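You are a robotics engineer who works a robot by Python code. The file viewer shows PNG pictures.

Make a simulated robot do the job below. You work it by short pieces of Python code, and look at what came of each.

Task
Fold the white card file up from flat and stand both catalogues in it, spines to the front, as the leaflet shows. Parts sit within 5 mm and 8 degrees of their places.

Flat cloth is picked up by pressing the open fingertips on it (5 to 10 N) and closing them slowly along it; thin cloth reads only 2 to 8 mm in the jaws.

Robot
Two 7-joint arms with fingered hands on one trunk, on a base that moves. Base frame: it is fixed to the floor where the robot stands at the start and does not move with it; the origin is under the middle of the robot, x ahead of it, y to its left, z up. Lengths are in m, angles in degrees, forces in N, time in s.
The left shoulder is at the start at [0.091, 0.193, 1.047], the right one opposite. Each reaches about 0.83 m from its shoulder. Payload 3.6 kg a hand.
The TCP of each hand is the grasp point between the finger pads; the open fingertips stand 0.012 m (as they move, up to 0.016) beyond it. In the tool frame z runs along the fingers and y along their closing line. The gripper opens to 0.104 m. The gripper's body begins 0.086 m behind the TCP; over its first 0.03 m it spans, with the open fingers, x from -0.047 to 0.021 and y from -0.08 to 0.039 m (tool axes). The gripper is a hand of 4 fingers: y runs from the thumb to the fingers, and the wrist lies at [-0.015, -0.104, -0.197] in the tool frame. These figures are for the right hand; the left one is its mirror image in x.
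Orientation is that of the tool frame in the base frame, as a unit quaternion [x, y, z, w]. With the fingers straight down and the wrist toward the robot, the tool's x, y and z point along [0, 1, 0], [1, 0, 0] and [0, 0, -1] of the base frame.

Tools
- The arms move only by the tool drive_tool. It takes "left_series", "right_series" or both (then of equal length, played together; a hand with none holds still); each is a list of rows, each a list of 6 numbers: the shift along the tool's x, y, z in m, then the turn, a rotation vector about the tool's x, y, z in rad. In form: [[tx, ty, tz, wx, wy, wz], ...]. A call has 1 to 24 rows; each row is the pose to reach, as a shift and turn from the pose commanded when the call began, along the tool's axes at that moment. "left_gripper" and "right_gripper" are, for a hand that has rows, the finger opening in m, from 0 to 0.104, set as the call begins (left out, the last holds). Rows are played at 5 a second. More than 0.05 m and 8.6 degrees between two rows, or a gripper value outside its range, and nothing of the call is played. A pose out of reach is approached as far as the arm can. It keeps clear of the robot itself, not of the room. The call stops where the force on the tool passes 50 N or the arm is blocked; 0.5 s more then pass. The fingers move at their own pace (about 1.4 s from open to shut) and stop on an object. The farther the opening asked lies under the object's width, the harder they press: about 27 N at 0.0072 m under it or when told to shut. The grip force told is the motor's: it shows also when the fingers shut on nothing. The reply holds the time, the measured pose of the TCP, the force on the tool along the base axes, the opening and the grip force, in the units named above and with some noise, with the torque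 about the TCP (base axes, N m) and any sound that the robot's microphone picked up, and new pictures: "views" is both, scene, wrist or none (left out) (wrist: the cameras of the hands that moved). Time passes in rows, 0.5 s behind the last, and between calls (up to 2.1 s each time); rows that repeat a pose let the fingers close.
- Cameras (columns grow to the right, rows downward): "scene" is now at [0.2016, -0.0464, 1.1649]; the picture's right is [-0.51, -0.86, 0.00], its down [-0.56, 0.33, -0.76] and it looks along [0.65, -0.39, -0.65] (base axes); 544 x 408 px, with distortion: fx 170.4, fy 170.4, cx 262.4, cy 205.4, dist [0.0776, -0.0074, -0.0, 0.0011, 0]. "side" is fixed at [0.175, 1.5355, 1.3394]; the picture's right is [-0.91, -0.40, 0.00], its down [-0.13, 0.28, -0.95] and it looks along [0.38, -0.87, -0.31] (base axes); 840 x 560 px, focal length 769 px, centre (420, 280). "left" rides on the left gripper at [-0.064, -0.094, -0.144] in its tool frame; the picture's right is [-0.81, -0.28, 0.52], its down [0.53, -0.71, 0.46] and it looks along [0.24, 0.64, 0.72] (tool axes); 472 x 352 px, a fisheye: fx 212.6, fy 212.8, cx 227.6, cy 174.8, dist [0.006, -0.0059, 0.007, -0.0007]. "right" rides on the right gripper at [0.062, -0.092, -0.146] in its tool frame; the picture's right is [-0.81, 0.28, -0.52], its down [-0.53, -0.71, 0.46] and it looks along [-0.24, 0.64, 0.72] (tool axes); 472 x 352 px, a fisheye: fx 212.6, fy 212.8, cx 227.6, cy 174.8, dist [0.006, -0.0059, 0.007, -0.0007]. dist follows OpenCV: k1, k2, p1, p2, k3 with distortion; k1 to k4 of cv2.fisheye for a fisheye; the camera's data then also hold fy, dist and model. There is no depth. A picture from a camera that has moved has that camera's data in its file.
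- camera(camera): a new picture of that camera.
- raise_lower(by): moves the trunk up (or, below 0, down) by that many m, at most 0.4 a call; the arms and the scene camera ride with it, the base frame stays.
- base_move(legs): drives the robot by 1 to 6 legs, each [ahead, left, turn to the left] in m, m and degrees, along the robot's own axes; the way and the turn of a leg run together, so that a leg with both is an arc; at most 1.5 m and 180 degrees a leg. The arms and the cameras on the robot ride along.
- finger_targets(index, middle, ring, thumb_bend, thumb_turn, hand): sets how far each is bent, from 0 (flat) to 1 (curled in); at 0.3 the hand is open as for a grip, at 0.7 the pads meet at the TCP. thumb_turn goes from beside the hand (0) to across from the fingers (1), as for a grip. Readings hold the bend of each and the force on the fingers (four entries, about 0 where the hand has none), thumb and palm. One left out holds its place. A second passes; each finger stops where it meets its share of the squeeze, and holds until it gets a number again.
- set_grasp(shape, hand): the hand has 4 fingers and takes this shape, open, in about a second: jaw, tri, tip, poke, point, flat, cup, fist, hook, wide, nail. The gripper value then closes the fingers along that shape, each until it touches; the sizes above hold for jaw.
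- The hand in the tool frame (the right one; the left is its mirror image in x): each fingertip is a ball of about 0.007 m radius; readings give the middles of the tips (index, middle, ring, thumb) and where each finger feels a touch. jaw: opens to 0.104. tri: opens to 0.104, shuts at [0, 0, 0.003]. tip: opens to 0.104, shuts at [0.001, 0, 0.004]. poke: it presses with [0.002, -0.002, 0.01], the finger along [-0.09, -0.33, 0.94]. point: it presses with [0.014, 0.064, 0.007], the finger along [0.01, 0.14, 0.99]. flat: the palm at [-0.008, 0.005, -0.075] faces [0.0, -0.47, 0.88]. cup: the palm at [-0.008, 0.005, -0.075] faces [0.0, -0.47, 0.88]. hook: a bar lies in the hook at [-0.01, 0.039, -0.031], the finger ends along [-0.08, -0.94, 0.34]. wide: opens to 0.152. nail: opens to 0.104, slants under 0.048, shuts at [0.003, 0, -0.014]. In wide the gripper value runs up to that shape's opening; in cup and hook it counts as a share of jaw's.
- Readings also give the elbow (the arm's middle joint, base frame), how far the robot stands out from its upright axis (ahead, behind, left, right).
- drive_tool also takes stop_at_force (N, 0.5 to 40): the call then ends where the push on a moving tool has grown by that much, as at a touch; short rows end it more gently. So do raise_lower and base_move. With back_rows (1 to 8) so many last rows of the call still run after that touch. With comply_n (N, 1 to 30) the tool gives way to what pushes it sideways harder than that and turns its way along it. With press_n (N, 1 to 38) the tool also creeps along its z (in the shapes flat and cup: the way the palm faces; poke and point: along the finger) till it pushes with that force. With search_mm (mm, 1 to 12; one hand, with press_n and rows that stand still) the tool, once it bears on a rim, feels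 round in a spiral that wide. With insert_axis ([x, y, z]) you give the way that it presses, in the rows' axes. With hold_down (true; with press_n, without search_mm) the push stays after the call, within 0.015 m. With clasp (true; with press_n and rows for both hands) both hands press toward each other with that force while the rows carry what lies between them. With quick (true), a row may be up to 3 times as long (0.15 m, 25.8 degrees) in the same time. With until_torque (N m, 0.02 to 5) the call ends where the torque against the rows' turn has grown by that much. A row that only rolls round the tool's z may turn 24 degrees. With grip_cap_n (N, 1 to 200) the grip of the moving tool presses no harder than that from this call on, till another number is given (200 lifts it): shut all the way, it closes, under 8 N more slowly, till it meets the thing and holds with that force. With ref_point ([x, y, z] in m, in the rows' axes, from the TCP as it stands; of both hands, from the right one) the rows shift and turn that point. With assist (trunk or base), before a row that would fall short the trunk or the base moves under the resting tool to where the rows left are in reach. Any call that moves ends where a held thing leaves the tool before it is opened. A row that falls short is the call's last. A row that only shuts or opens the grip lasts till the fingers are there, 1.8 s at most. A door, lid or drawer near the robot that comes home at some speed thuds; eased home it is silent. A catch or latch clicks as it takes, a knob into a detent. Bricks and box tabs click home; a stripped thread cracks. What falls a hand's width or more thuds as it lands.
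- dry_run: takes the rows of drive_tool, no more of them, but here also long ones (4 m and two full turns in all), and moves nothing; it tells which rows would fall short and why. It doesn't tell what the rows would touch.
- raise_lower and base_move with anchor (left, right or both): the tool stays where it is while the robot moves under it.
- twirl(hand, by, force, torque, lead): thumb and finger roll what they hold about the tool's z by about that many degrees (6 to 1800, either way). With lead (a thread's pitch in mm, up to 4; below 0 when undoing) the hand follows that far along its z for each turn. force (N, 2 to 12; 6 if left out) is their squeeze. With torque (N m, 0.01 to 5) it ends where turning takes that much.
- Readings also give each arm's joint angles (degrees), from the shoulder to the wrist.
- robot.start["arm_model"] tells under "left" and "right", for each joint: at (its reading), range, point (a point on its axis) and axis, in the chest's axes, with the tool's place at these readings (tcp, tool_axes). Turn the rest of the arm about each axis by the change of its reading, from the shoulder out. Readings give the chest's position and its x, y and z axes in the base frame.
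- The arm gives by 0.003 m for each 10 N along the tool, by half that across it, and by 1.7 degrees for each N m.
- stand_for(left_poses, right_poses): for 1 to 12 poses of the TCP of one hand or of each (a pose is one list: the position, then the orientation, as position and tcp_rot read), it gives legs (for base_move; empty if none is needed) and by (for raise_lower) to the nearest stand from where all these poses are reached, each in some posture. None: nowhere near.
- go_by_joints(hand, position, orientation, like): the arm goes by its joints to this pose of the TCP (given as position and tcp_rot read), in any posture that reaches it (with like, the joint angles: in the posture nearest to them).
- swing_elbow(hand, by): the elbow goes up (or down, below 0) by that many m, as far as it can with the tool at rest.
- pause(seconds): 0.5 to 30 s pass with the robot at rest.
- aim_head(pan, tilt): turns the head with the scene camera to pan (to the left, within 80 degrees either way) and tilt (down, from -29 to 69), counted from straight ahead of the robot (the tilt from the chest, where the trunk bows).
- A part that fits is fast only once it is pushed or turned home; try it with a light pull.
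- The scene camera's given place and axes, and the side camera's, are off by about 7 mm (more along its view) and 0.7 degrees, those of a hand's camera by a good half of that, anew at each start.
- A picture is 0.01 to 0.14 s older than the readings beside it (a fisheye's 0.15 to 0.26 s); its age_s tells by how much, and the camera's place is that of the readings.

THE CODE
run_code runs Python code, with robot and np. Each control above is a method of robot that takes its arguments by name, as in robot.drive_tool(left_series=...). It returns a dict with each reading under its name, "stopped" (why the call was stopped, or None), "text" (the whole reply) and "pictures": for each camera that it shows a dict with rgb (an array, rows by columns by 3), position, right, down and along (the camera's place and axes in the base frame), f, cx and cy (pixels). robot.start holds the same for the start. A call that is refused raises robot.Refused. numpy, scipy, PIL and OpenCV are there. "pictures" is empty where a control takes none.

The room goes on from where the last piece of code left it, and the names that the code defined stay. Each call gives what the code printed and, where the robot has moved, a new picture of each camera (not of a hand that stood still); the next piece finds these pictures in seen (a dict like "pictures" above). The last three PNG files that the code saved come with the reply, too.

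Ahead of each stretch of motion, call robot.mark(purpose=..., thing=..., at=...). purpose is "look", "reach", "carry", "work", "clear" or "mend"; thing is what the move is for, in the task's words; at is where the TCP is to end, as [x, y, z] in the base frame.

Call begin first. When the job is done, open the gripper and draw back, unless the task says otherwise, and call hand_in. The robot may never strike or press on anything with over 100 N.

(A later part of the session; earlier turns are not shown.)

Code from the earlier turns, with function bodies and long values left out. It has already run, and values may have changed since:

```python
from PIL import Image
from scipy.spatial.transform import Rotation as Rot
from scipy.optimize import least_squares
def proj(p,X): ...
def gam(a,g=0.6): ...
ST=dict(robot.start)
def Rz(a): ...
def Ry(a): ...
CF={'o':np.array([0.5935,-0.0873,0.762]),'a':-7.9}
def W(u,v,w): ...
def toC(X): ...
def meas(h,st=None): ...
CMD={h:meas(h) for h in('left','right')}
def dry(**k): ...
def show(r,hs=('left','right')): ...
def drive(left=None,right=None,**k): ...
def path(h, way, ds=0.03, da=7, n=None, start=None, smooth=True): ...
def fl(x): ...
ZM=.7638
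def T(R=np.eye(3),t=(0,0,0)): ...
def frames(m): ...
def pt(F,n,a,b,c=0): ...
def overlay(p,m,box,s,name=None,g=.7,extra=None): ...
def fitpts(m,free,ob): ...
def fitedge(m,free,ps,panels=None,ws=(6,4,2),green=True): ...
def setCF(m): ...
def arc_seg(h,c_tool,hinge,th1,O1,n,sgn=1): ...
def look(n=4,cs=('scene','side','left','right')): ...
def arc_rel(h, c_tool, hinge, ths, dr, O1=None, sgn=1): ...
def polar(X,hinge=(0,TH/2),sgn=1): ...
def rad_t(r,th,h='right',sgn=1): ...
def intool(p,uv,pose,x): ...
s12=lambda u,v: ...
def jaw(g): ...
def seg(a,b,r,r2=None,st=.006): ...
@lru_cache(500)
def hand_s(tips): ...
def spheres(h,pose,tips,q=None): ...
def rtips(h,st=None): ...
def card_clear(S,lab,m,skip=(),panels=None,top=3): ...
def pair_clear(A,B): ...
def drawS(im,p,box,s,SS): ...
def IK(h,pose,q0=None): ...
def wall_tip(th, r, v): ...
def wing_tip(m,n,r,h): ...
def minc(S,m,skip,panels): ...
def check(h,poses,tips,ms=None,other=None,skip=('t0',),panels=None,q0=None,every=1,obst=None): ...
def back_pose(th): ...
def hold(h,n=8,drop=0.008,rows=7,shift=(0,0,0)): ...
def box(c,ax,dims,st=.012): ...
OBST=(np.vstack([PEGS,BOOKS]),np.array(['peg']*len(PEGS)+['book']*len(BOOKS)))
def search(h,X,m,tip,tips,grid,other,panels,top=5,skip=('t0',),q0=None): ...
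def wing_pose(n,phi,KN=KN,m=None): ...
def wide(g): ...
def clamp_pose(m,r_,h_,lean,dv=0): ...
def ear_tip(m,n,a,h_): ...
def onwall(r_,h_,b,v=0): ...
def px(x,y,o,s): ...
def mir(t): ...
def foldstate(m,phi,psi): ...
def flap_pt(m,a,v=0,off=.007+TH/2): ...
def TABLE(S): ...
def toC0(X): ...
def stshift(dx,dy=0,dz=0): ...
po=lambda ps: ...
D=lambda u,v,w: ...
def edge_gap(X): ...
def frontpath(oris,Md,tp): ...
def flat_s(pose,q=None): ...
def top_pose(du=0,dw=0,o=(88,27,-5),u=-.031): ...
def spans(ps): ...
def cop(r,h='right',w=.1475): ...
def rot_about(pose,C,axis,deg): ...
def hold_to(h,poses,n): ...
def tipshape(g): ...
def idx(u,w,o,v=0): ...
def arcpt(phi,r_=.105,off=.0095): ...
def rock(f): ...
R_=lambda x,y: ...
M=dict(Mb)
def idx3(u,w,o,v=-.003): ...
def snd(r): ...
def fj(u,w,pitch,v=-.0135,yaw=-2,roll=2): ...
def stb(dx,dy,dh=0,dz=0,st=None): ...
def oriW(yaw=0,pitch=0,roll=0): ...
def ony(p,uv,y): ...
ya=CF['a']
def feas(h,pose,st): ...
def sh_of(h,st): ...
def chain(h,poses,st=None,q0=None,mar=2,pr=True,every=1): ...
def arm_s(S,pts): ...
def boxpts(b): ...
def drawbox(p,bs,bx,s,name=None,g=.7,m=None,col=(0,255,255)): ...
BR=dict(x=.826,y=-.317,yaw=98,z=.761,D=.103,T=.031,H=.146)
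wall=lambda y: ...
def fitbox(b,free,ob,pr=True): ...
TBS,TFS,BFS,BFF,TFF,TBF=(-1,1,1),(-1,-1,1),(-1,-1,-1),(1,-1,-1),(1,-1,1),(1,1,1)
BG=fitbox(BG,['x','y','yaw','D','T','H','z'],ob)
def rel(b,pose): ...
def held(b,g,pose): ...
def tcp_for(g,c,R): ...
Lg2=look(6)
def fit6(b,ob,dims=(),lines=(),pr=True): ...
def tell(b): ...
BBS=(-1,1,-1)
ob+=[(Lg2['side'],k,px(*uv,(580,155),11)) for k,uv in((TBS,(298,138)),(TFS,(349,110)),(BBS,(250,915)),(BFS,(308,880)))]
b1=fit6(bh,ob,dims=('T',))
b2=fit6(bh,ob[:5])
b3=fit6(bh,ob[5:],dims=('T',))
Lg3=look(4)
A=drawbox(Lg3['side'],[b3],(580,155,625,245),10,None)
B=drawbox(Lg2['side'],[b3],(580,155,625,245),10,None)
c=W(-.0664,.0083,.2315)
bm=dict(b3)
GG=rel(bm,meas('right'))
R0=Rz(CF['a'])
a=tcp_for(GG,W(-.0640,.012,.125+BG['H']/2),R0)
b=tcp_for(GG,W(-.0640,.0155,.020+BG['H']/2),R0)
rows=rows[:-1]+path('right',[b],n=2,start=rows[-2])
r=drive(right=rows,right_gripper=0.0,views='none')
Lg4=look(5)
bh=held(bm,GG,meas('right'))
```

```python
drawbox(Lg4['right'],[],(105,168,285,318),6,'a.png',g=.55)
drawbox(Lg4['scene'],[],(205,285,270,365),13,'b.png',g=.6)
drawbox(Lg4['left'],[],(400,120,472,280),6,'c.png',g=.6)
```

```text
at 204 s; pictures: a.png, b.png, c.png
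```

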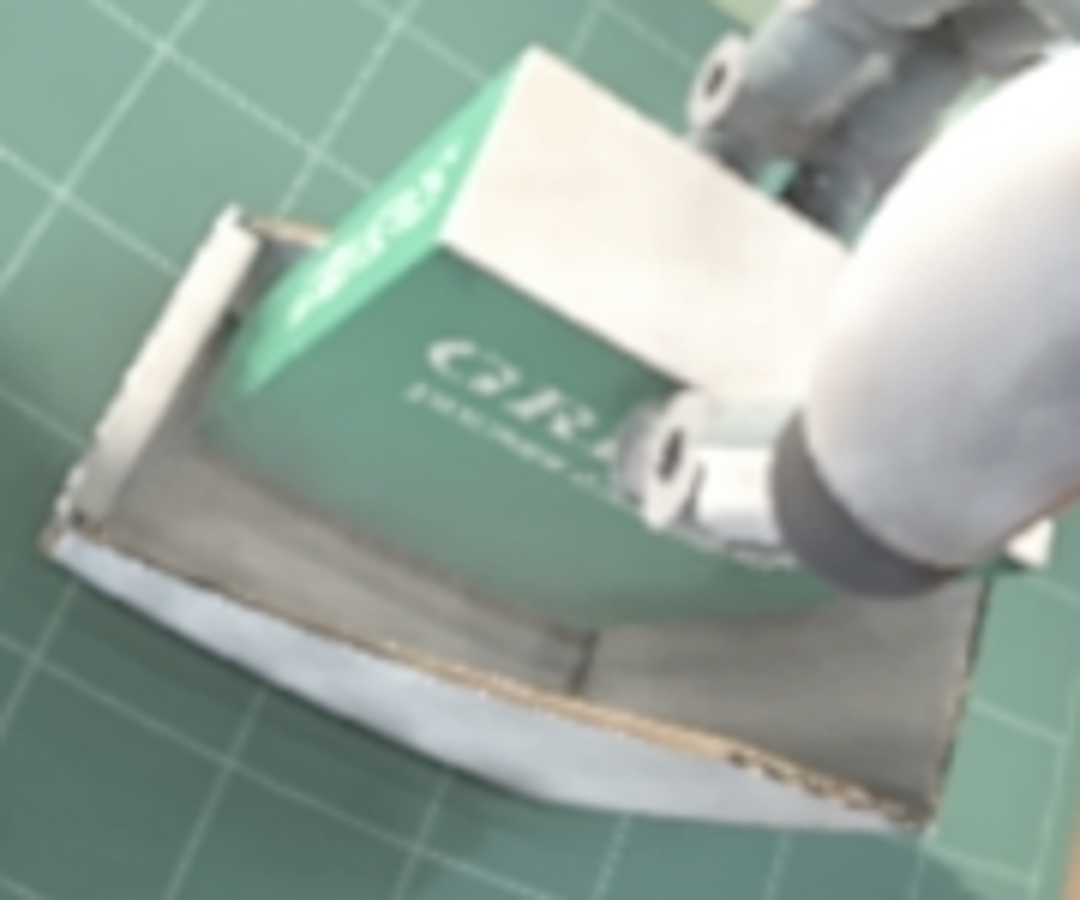

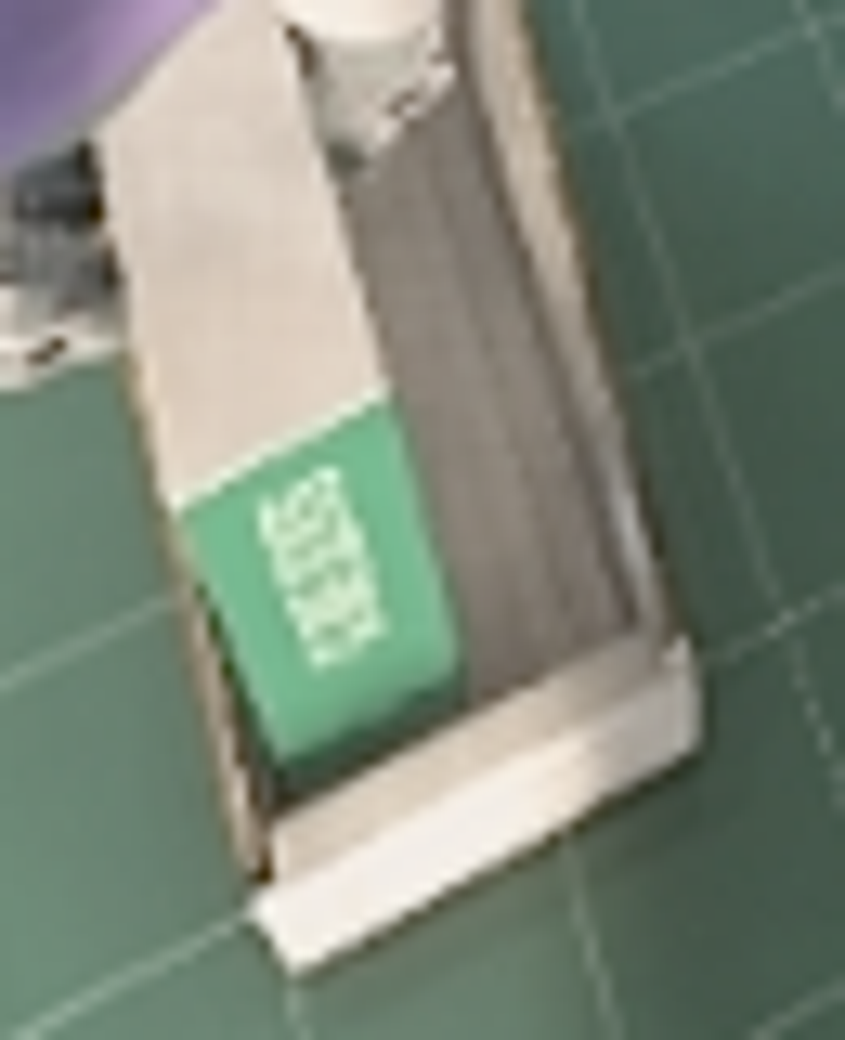

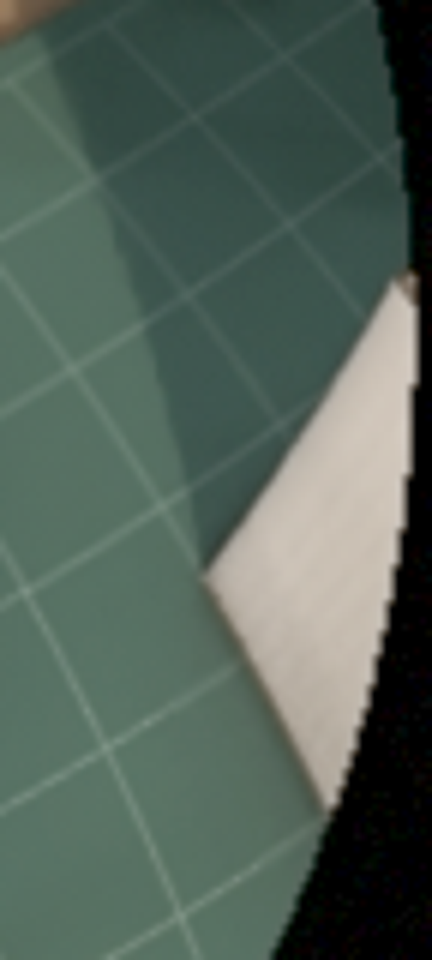

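```python
def register(p,pts,rot=False):
    def mk(v):
        q=dict(p)
        if rot:
            R=Rot.from_rotvec(v[3:6]).as_matrix()
            for k in('right','down','along'): q[k]=R@p[k]
        q['position']=p['position']+v[:3]; return q
    def res(v): q=mk(v); return np.r_[np.concatenate([proj(q,W(*c))[0]-uv for c,uv in pts]),v[:3]/.006,v[3:]/.006]
    o=least_squares(res,np.zeros(6 if rot else 3),x_scale=.001); print('reg',(o.x[:3]@Rz(CF['a'])).round(4),np.degrees(o.x[3:]).round(2),o.fun[:2*len(pts)].round(1)); return mk(o.x)
f=lambda x,y:px(x,y,(105,168),6)
pr_=register(Lg4['right'],[((-.1368,.0385,.0558),f(232,204)),((.00125,-.0378,0),f(545,802)),((.001,-.0378,.1473),f(928,832)),((-.040,-.0365,.1473),f(735,762)),((-.1368,-.0385,.001),f(38,548))])
g=lambda x,y:px(x,y,(205,285),13)
ps_=register(Lg4['scene'],[((-.1368,.0385,.0558),g(248,908)),((-.1368,.0385,.001),g(297,975)),((-.1368,-.0385,.0558),g(688,640)),((-.1368,-.0385,.001),g(703,745))])
ob=[(pr_,TBS,f(533,46)),(pr_,TFS,f(441,243)),(pr_,TFF,f(1047,568)),(pr_,BFS,f(203,432)),(pr_,BFF,f(572,628)),(ps_,TBS,g(170,515)),(ps_,TFS,g(390,397))]
ln=[(pr_,TBS,BBS,f(320,245)),(pr_,TFS,BFS,f(243,397)),(ps_,TBS,BBS,g(283,760)),(ps_,TFS,BFS,g(462,660)),(ps_,TBS,TBF,g(105,150)),(ps_,TFS,TFF,g(283,30))]
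b4=fit6(bh,ob,lines=ln); tell(b4)
b5=fit6(bh,ob[:5],lines=ln[:2]); tell(b5)
drawbox(pr_,[b4],(100,160,300,340),5.4,'a.png',m=M)
drawbox(ps_,[b4],(205,285,270,365),13,'b.png',m=M)
```

```text
reg [0.0003 0.0016 0.0038] [] [-0.   1.  -0.6 -0.4  1.1  0.7 -0.3 -1.3 -0.5  0.2]
reg [-0.0023 -0.     -0.0018] [] [ 0.3 -0.5 -0.3 -0.1  0.4  1.1 -0.4 -0.3]
res [-0.2 -0.1 -0.3 -0.1 -0.5 -0.1 -1.4  0.1  2.7  0.1 -0.4 -2.7 -0.3 -2.6  0.4 -0.3 -0.  -0.2  0.7 -0.5]
centre(card) [-0.0661  0.0163  0.1018] rot about u,v,w [0.4 1.3 2. ] dims [0.1038, 0.0315, 0.1455]
  bottom [[-0.119, -0.0008, 0.0301], [-0.1201, 0.0307, 0.0303], [-0.0153, 0.0029, 0.0278], [-0.0164, 0.0344, 0.028]]
  top [[-0.1157, -0.0017, 0.1755], [-0.1168, 0.0298, 0.1757], [-0.012, 0.0019, 0.1732], [-0.0132, 0.0334, 0.1735]]
res [ 0.1 -0.   0.1  0.  -0.3  0.  -1.4 -0.   2.7 -0.   0.4 -0.3]
centre(card) [-0.066   0.0163  0.102 ] rot about u,v,w [0.5 1.4 2.1] dims [0.1038, 0.0315, 0.1455]
  bottom [[-0.119, -0.0007, 0.0304], [-0.1202, 0.0308, 0.0306], [-0.0154, 0.003, 0.0279], [-0.0165, 0.0345, 0.0282]]
  top [[-0.1155, -0.0018, 0.1758], [-0.1167, 0.0297, 0.176], [-0.0118, 0.0019, 0.1733], [-0.013, 0.0334, 0.1736]]
at 204 s; pictures: a.png, b.png
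```

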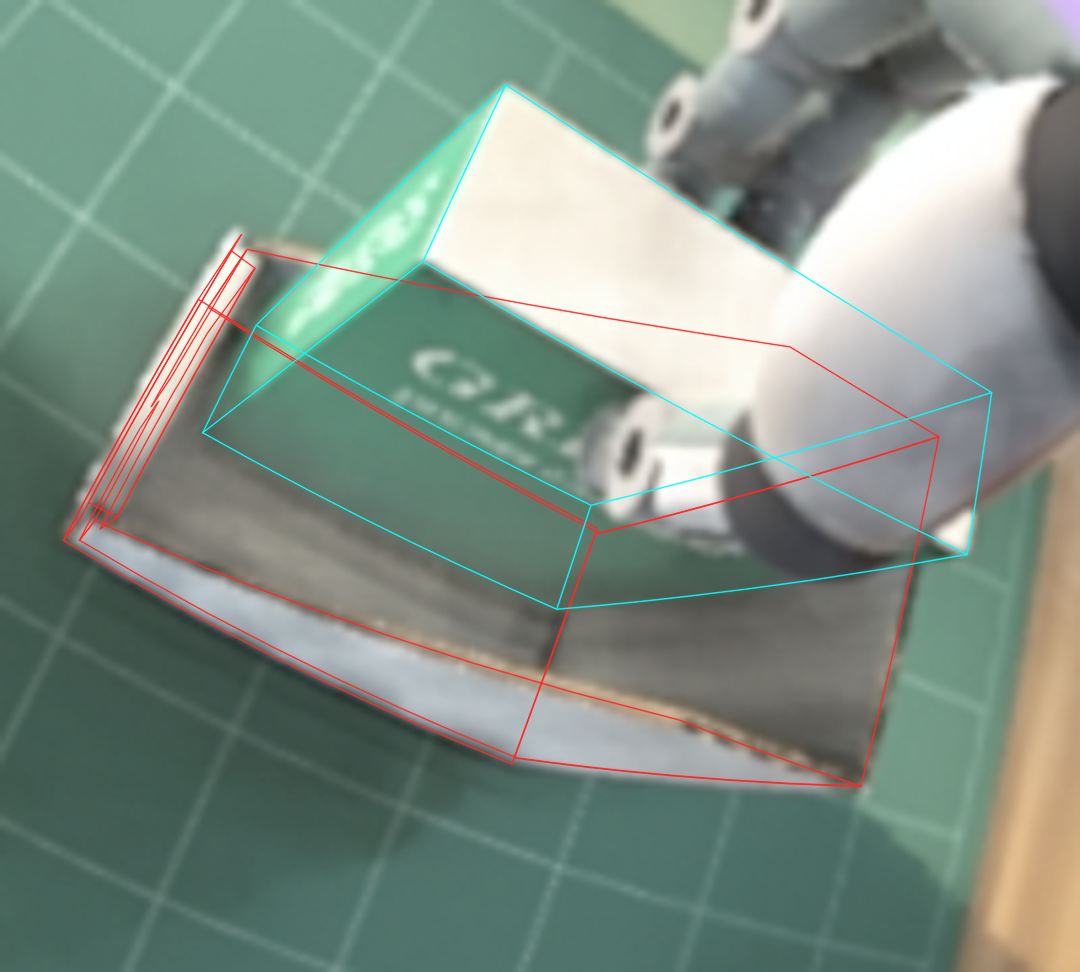

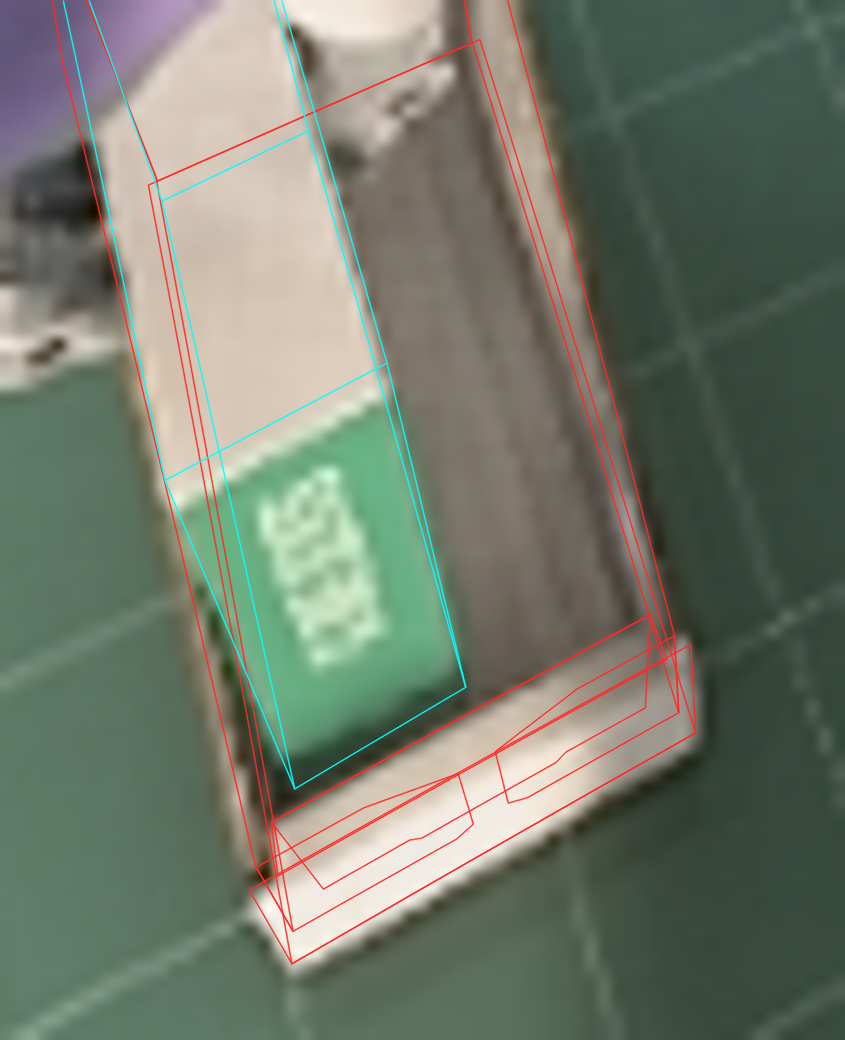

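```python
P,O=CMD['right']; O2=Rz(-.7)@O
a=(P+D(0.0003,.0025,-.018),O2); b=(P+D(0.0003,.0025,-.0275),O2)
rows=path('right',[a],n=4)+path('right',[b],n=8,start=a)
robot.mark(purpose='carry',thing='green catalogue',at=fl(P+D(0,.0025,-.024)))
r=drive(right=rows,stop_at_force=5,views='none'); show(r,('right',)); print(r['right_fingertips'],r['right_touch'],r['right_ft_torque'],snd(r))
Lg5=look(5)
bh=held(bm,GG,meas('right')); tell(bh)
drawbox(Lg5['right'],[],(100,160,300,340),5.4,'a.png',g=.55)
drawbox(Lg5['scene'],[],(205,280,270,365),12,'b.png',g=.6)
```

```text
t 206.3 stopped: stopped in row 7 (right hand): the force on the tool changed by as much as was asked; the commanded pose now lies on the row's line, as far along as the tool got {}
right tcp(card) [-0.073   0.0206  0.1418] cmd-meas [0. 0. 0.] ang 0.0 F(card) [-0.2  0.2 -2.2] gap 0.0216 grip 26.4 ff [13.8, 11.6, 0.0, 0.0, 25.3, 0.0]
   tips(card) [[-0.0822, 0.0401, 0.1379], [-0.0644, 0.0395, 0.138], [-0.0511, 0.0164, 0.2073], [-0.0747, -0.0012, 0.1386]] q [65.1, 44.0, -49.1, 135.5, 67.5, -76.8, -9.6]
[[0.0096, 0.0194, 0.0034], [-0.0082, 0.019, 0.004], [-0.0244, -0.0045, -0.0646], [0.0016, -0.0218, 0.0033]] [[0.01, 0.0154, 0.0034], [-0.0082, 0.0151, 0.0038], None, [0.0018, -0.0166, 0.0031]] [0.0, 0.0, 0.03] []
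centre(card) [-0.0635  0.0178  0.0736] rot about u,v,w [-0.3  0.  -0.6] dims [0.1038, 0.0315, 0.1455]
  bottom [[-0.1156, 0.0022, 0.001], [-0.1153, 0.0337, 0.0008], [-0.0118, 0.0011, 0.001], [-0.0115, 0.0326, 0.0008]]
  top [[-0.1156, 0.003, 0.1464], [-0.1152, 0.0345, 0.1463], [-0.0118, 0.0019, 0.1464], [-0.0115, 0.0334, 0.1462]]
at 206 s; pictures: scene, right, side, a.png, b.png
```

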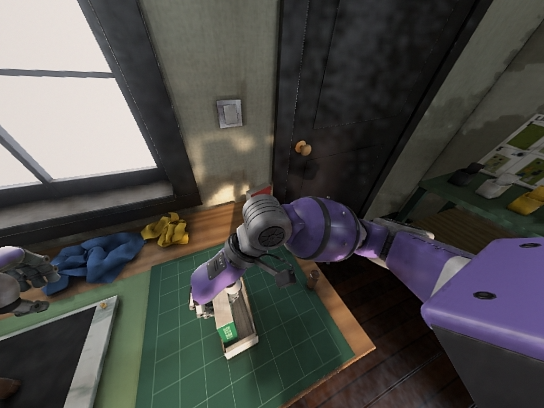

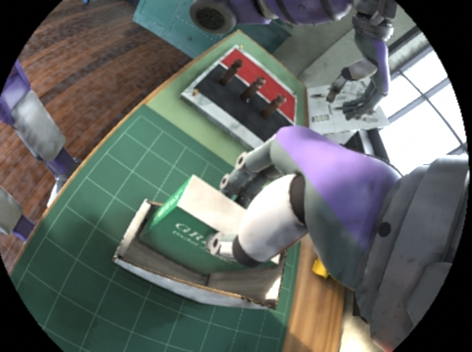

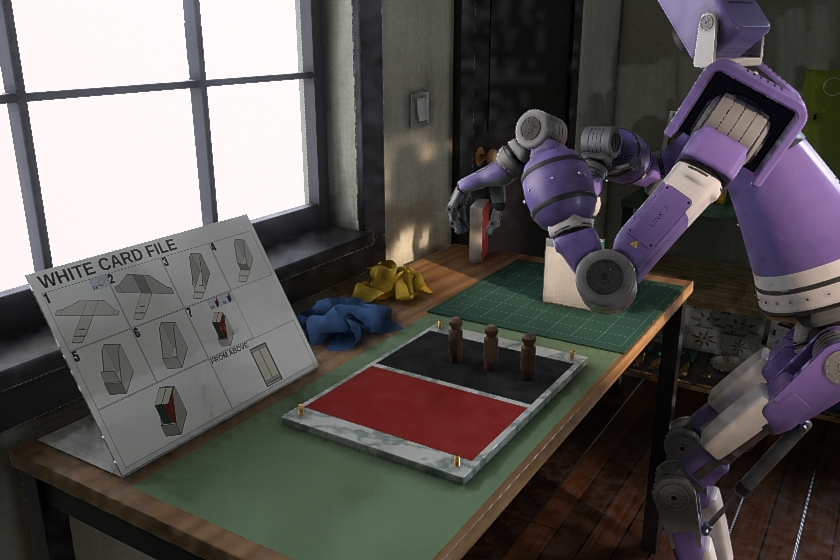

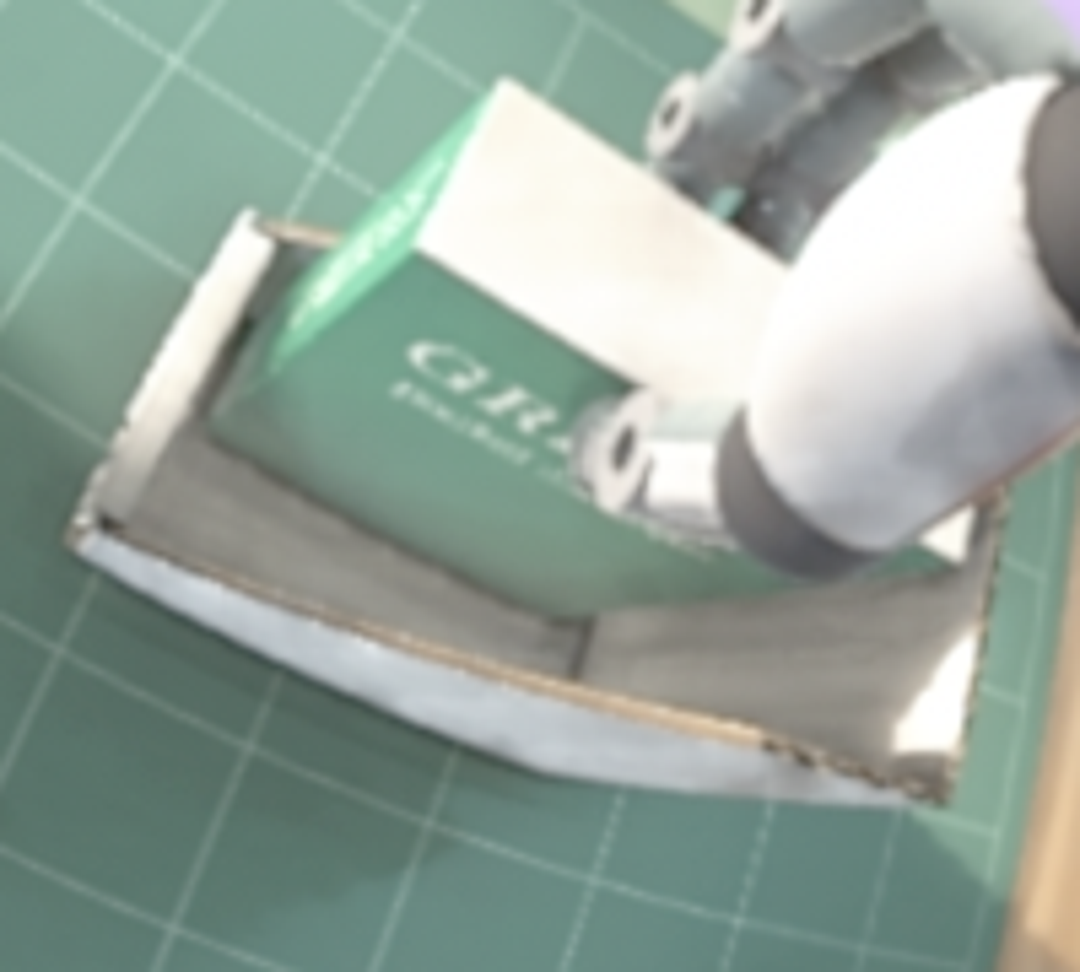

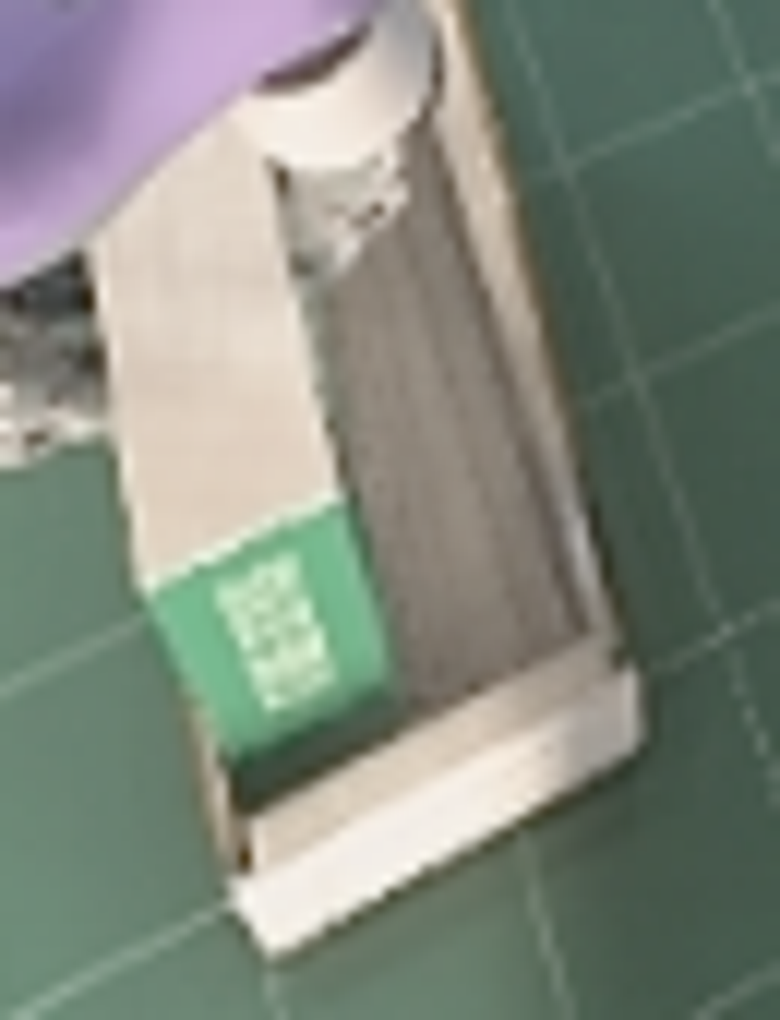

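```python
f=lambda x,y:px(x,y,(100,160),5.4)
pr_=register(Lg5['right'],[((-.1368,.0385,.0558),f(249,207)),((.00125,-.0378,0),f(548,772)),((.001,-.0378,.1473),f(950,803)),((-.040,-.0365,.1473),f(768,746)),((-.1368,-.0385,.001),f(65,545))])
g=lambda x,y:px(x,y,(205,280),12)
ps_=register(Lg5['scene'],[((-.1368,.0385,.0558),g(230,897)),((-.1368,.0385,.001),g(273,957)),((-.1368,-.0385,.0558),g(632,662)),((-.1368,-.0385,.001),g(650,742))])
for A,B in((pr_,ps_),(Lg5['right'],Lg5['scene'])):
    ob=[(A,TBS,f(503,77)),(A,TFS,f(415,247)),(A,TFF,f(965,563)),(A,BFS,f(210,428)),(A,BFF,f(562,620)),(B,TBS,g(145,600)),(B,TFS,g(345,497))]
    ln=[(B,TBS,BBS,g(232,755)),(B,TFS,BFS,g(398,680)),(B,TBS,TBF,g(90,250)),(B,TFS,TFF,g(268,160))]
    b4=fit6(bh,ob,lines=ln); tell(b4)
drawbox(Lg5['right'],[b4],(100,160,300,340),5.4,'a.png',m=M)
drawbox(Lg5['scene'],[b4],(205,280,270,365),12,'b.png',m=M)
```

```text
reg [-0.001   0.0003  0.0007] [] [-0.1  1.2 -0.1 -0.3  0.6  0.7 -0.1 -1.3 -0.7 -0.1]
reg [-0.0025 -0.0002 -0.0008] [] [ 0.2 -0.4 -0.2  0.1  0.6  0.2 -0.6  0.2]
res [ 0.  -0.1 -0.4 -0.3 -0.4 -0.2  0.2  0.5 -0.1 -0.2 -0.3 -1.7 -0.2 -1.  -0.2  0.  -0.2 -0.4]
centre(card) [-0.066   0.0183  0.0816] rot about u,v,w [ 0.2 -0.6 -1.3] dims [0.1038, 0.0315, 0.1455]
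  bottom [[-0.1175, 0.004, 0.0083], [-0.1168, 0.0355, 0.0084], [-0.0137, 0.0016, 0.0093], [-0.013, 0.0331, 0.0094]]
  top [[-0.119, 0.0036, 0.1538], [-0.1182, 0.0351, 0.1539], [-0.0152, 0.0012, 0.1548], [-0.0145, 0.0326, 0.1549]]
res [ 0.3 -0.  -0.1 -0.3 -0.4 -0.4  0.3  0.5 -0.1 -0.2  0.1 -0.6  0.2 -0.  -0.2  0.2 -0.5 -0.5]
centre(card) [-0.0648  0.0182  0.0805] rot about u,v,w [ 0.1 -0.5 -1.4] dims [0.1038, 0.0315, 0.1455]
  bottom [[-0.1164, 0.0038, 0.0073], [-0.1156, 0.0353, 0.0074], [-0.0126, 0.0013, 0.0083], [-0.0119, 0.0328, 0.0083]]
  top [[-0.1177, 0.0036, 0.1528], [-0.1169, 0.0351, 0.1528], [-0.014, 0.0011, 0.1537], [-0.0132, 0.0326, 0.1538]]
at 206 s; pictures: a.png, b.png
```

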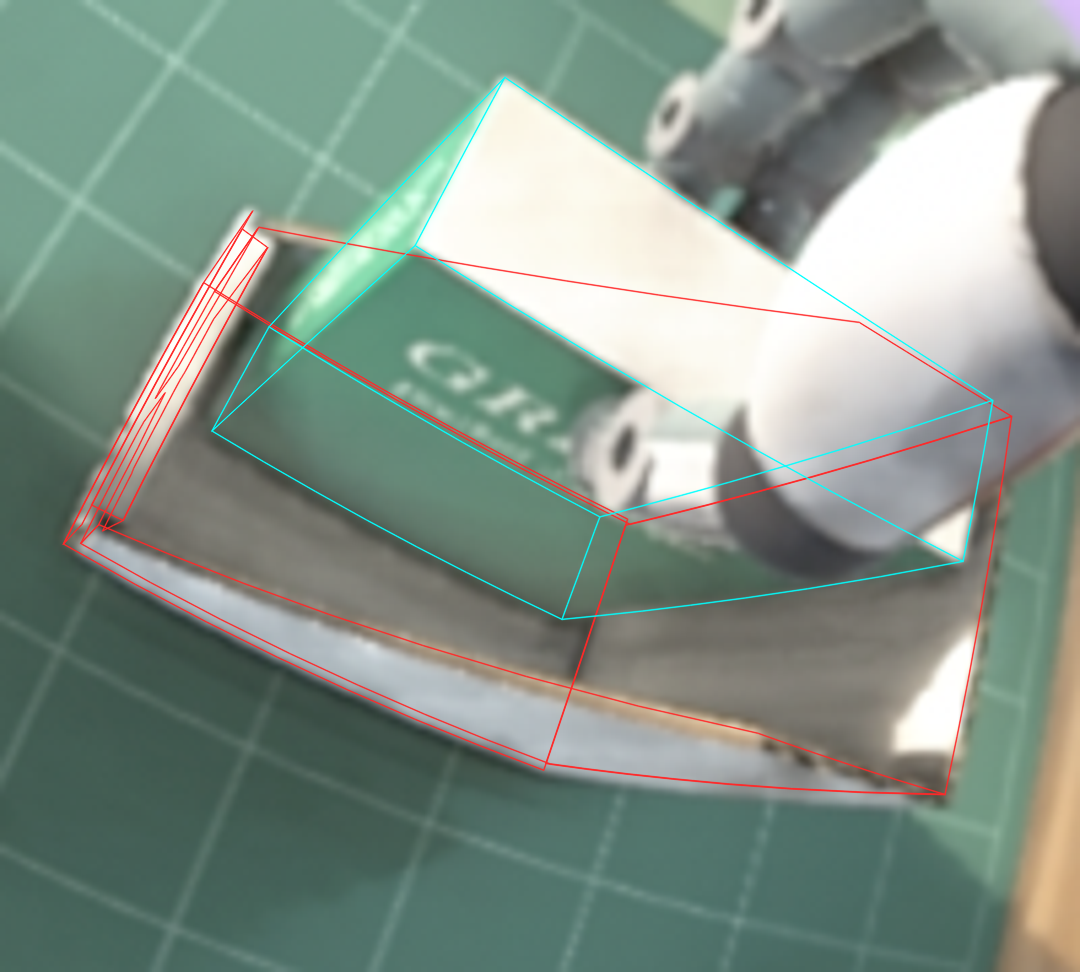

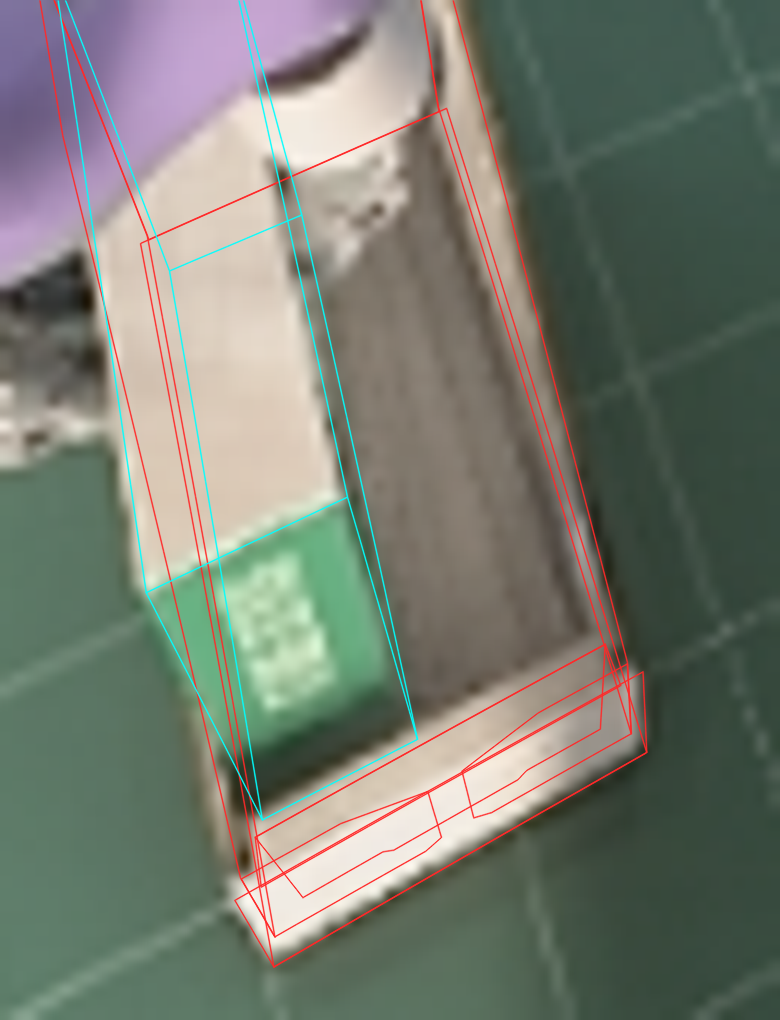

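```python
BGf=dict(BG); c=W(-.0648,.0187,0); BGf.update(x=c[0],y=c[1],z=ZM+.0025,T=.0315,H=.147,yaw=CF['a'])
def boxS(b,lab):
    S=box([b['x'],b['y'],b['z']+b['H']/2],b['yaw'],(b['D'],b['T'],b['H'])); return S,np.array([lab]*len(S))
keep=OBST[1]!='book'; OB2=(OBST[0][keep],OBST[1][keep]); GS=boxS(BGf,'green')
OB2=(np.vstack([OB2[0],GS[0]]),np.r_[OB2[1],GS[1]])
TRI=[[0.0086,0.0358,0.004],[-0.0087,0.0356,0.0046],[-0.0249,-0.0067,-0.0548],[0.0001,-0.0367,0.0031]]
x0,y0,h0=ST['robot x, y, heading']
def standS(x,y,hd): return stb(x-x0,y-y0,hd-h0)
def relpose(ps,a,b):
    # pose ps held at stand a, as it lies at stand b
    R=Rz(b[2]-a[2]); return (np.r_[b[:2],0]+R@(ps[0]-np.r_[a[:2],0]),R@ps[1])
SA=(x0,y0,h0)
for SB in((.05,-.11,-45),(.04,-.12,-48),(.03,-.13,-48)):
    sB=standS(*SB); print('stand',SB)
    pre=(np.array([.80,-.322,.975]),oriW(8)); preA=relpose(pre,SB,SA)
    LL=path('left',[preA],ds=.03,da=7); cl=chain('left',LL,every=20)
    RP=[pre,(np.array([.826,-.321,.898]),oriW(8)),(np.array([.82,-.318,.96]),oriW(6)),(np.array([.73,-.26,1.04]),oriW(-22)),(np.array([.61,-.16,1.07]),oriW(-58)),(W(-.072,-.017,.31),oriW(ya-90)),(W(-.072,-.017,.22),oriW(ya-90)),(W(-.072,-.017,.15),oriW(ya-90))]
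    cc=chain('left',RP,sB,cl[-1][0])
    print([pair_clear(arm_s(spheres('left',p_,TRI),c_[1]),OB2)[:2] for p_,c_ in zip(RP,cc)])
Image.fromarray(gam(Lg5['right']['rgb'],.5)).crop((0,40,160,300)).resize((640,1040),Image.BICUBIC).save('a.png')
```

```text
stand (0.05, -0.11, -45)
0 OK [  57   29  -10  126   23 -107   28] elb [0.38 0.34 0.95] d 0.326
8 OK [ 88  22 -16  60  -2 -93  47] elb [0.49 0.3  1.06] d 0.55
0 OK [ 88  22 -16  60  -2 -93  47] elb [ 0.5  -0.14  1.06] d 0.55
1 OK [ 87  20 -16  45  -3 -78  49] elb [ 0.5  -0.14  1.06] d 0.577
2 OK [ 90  22 -16  53  -1 -87  44] elb [ 0.5  -0.13  1.07] d 0.563
3 OK [  76   36   -7   95   24 -106   24] elb [ 0.51 -0.04  1.03] d 0.449
4 OK [  55   50   19  121   66 -113    7] elb [0.49 0.07 1.02] d 0.347
5 OK [  27   57   50  130  108 -113  -16] elb [0.44 0.16 1.03] d 0.307
6 OK [  17   43   49  133   94 -111  -30] elb [0.38 0.15 0.97] d 0.293
7 OK [   9   34   46  131   83 -106  -42] elb [0.33 0.15 0.94] d 0.301
[(114, 'arm'), (112, 'arm'), (119, 'arm'), (66, 'arm'), (91, 'arm'), (150, 't3'), (60, 't3'), (-7, 't3')]
stand (0.04, -0.12, -48)
0 OK [  56   29   -9  127   23 -107   28] elb [0.38 0.34 0.95] d 0.322
9 OK [ 86  26 -13  62  -1 -94  45] elb [0.48 0.33 1.06] d 0.544
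0 OK [ 86  26 -13  62  -1 -94  45] elb [ 0.5  -0.14  1.06] d 0.544
1 OK [ 85  25 -13  48  -2 -79  47] elb [ 0.49 -0.15  1.05] d 0.572
2 OK [ 87  27 -13  56   0 -87  43] elb [ 0.5  -0.14  1.06] d 0.558
3 OK [  73   40   -1   96   25 -106   22] elb [ 0.5  -0.05  1.03] d 0.446
4 OK [  49   53   28  120   67 -113    4] elb [0.48 0.06 1.02] d 0.351
5 OK [  16   57   62  128  109 -113  -20] elb [0.42 0.15 1.03] d 0.316
6 OK [   9   43   58  131   96 -110  -33] elb [0.37 0.15 0.97] d 0.302
7 OK [   4   34   53  129   86 -105  -45] elb [0.32 0.15 0.95] d 0.31
[(112, 'arm'), (109, 'arm'), (117, 'arm'), (63, 'arm'), (85, 'arm'), (150, 't3'), (60, 't3'), (-7, 't3')]
stand (0.03, -0.13, -48)
0 OK [  56   29   -9  127   24 -107   28] elb [0.38 0.34 0.95] d 0.322
9 OK [ 86  27 -12  61  -1 -92  44] elb [0.48 0.33 1.06] d 0.547
0 OK [ 86  27 -12  61  -1 -92  44] elb [ 0.49 -0.15  1.06] d 0.547
1 OK [ 86  26 -13  46  -2 -77  46] elb [ 0.49 -0.15  1.06] d 0.576
2 OK [ 88  28 -12  54   1 -86  41] elb [ 0.5  -0.15  1.07] d 0.562
3 OK [  74   49   -9   94   35 -100   28] elb [ 0.51 -0.02  1.06] d 0.452
4 OK [  48   53   30  118   67 -113    1] elb [0.47 0.06 1.02] d 0.36
5 OK [  14   58   64  126  109 -113  -23] elb [0.41 0.15 1.04] d 0.327
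6 OK [   7   44   59  128   96 -110  -36] elb [0.36 0.15 0.98] d 0.314
7 OK [   3   36   54  127   87 -104  -47] elb [0.31 0.14 0.95] d 0.322
[(118, 'arm'), (118, 'arm'), (125, 'arm'), (88, 'arm'), (80, 'arm'), (150, 't3'), (60, 't3'), (-7, 't3')]
at 206 s; pictures: a.png
```

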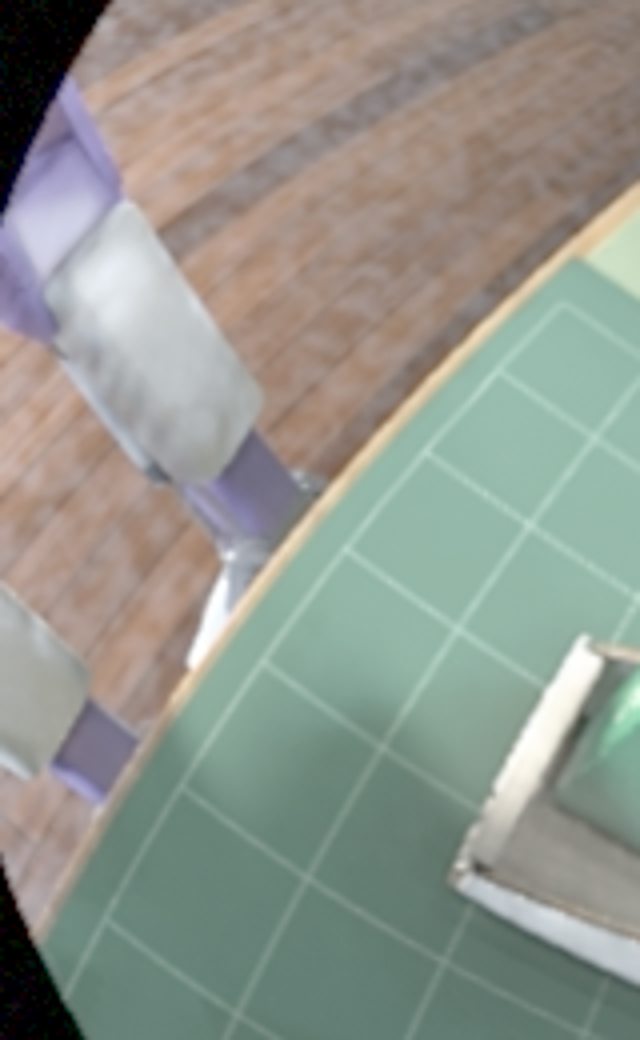

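```python
P,O=CMD['right']; O2=Rz(.8)@O
a=(P+D(0,.0004,0),O2); b=(P+D(0,.0004,-.0014),O2)
robot.mark(purpose='carry',thing='green catalogue',at=fl(b[0]))
r=drive(right=[a,b],views='none'); show(r,('right',))
SB=(.035,-.125,-48); pre=(np.array([.80,-.322,.975]),oriW(8)); preA=relpose(pre,SB,SA)
up=(b[0]+[0,0,.045],O2); park=(np.array([.655,-.24,1.0]),oriW(35))
RR=[b,b]+path('right',[up],n=3,start=b)+path('right',[(up[0]+[.04,-.05,.035],oriW(68)),park],ds=.035,start=up)
LL=path('left',[preA],n=len(RR))
print(len(RR),dry(left=LL,right=RR)['text'][:30])
robot.mark(purpose='clear',thing='green catalogue',at=fl(park[0]))
r=drive(left=LL,right=RR,right_gripper=0.052,views='none'); show(r); print(r['left_elbow'],r['right_elbow'],snd(r))
L5=look(8)
drawbox(L5['scene'],[],(195,255,275,365),9.5,'a.png',g=.7)
drawbox(L5['side'],[BGf],(520,210,660,330),7,'b.png',m=M)
drawbox(L5['right'],[BGf,BR],(0,0,472,352),2.2,'c.png',m=M)
```

```text
t 207.1 stopped: None {}
right tcp(card) [-0.0732  0.0208  0.1413] cmd-meas [ 0.0002  0.0002 -0.0009] ang 0.1 F(card) [-0.3  0.6  0.7] gap 0.0215 grip 26.9 ff [14.1, 11.6, 0.1, 0.0, 25.5, 0.1]
   tips(card) [[-0.0827, 0.0402, 0.1374], [-0.0649, 0.0398, 0.1375], [-0.0513, 0.0167, 0.2068], [-0.0746, -0.001, 0.1381]] q [65.2, 44.0, -49.2, 135.2, 68.1, -76.7, -10.6]
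every row is in reach
left fingertips at the last pose, as now bent (base frame): [[0.832, 0.453, 0.971], [0.819, 0.462, 0.972], [0.805, 0.471, 0.975], [0.8, 0.415, 0.972]]
right fingertips at the last pose, as now bent (base frame): [[0.664, -0.222, 0.996], [0.675, -0.237, 0.996], [0.665, -0.265, 1.065], [0.635, -0.252, 0.997]]
13 every row is in reach
left fin
t 211.0 stopped: None {}
left tcp(card) [0.1795 0.5316 0.21  ] cmd-meas [-0.0008  0.0008  0.0012] ang 0.5 F(card) [ 0.6 -0.3  0.2] gap 0.0359 grip 0.0 ff [0.0, 0.1, 0.0, 0.1, 0.0, 0.0]
   tips(card) [[0.1958, 0.5503, 0.2054], [0.1806, 0.5573, 0.2073], [0.1669, 0.5656, 0.2092], [0.1678, 0.5103, 0.2073]] q [85.6, 26.4, -11.0, 61.8, -1.7, -93.1, 43.8]
right tcp(card) [ 0.1067 -0.1638  0.2357] cmd-meas [0.0008 0.0061 0.0005] ang 0.5 F(card) [ 0.8  0.3 -0.3] gap 0.0514 grip 0.1 ff [0.0, 0.1, 0.0, 0.1, 0.0, 0.0]
   tips(card) [[0.1245, -0.135, 0.2317], [0.1373, -0.1492, 0.2314], [0.1178, -0.1882, 0.2914], [0.0813, -0.1868, 0.232]] q [70.8, 61.9, -28.6, 114.2, 76.2, -77.4, 3.6]
[0.4804, 0.3208, 1.0571] [0.3506, -0.4592, 1.0853] []
at 211 s; pictures: scene, right, left, side, a.png, b.png, c.png
```

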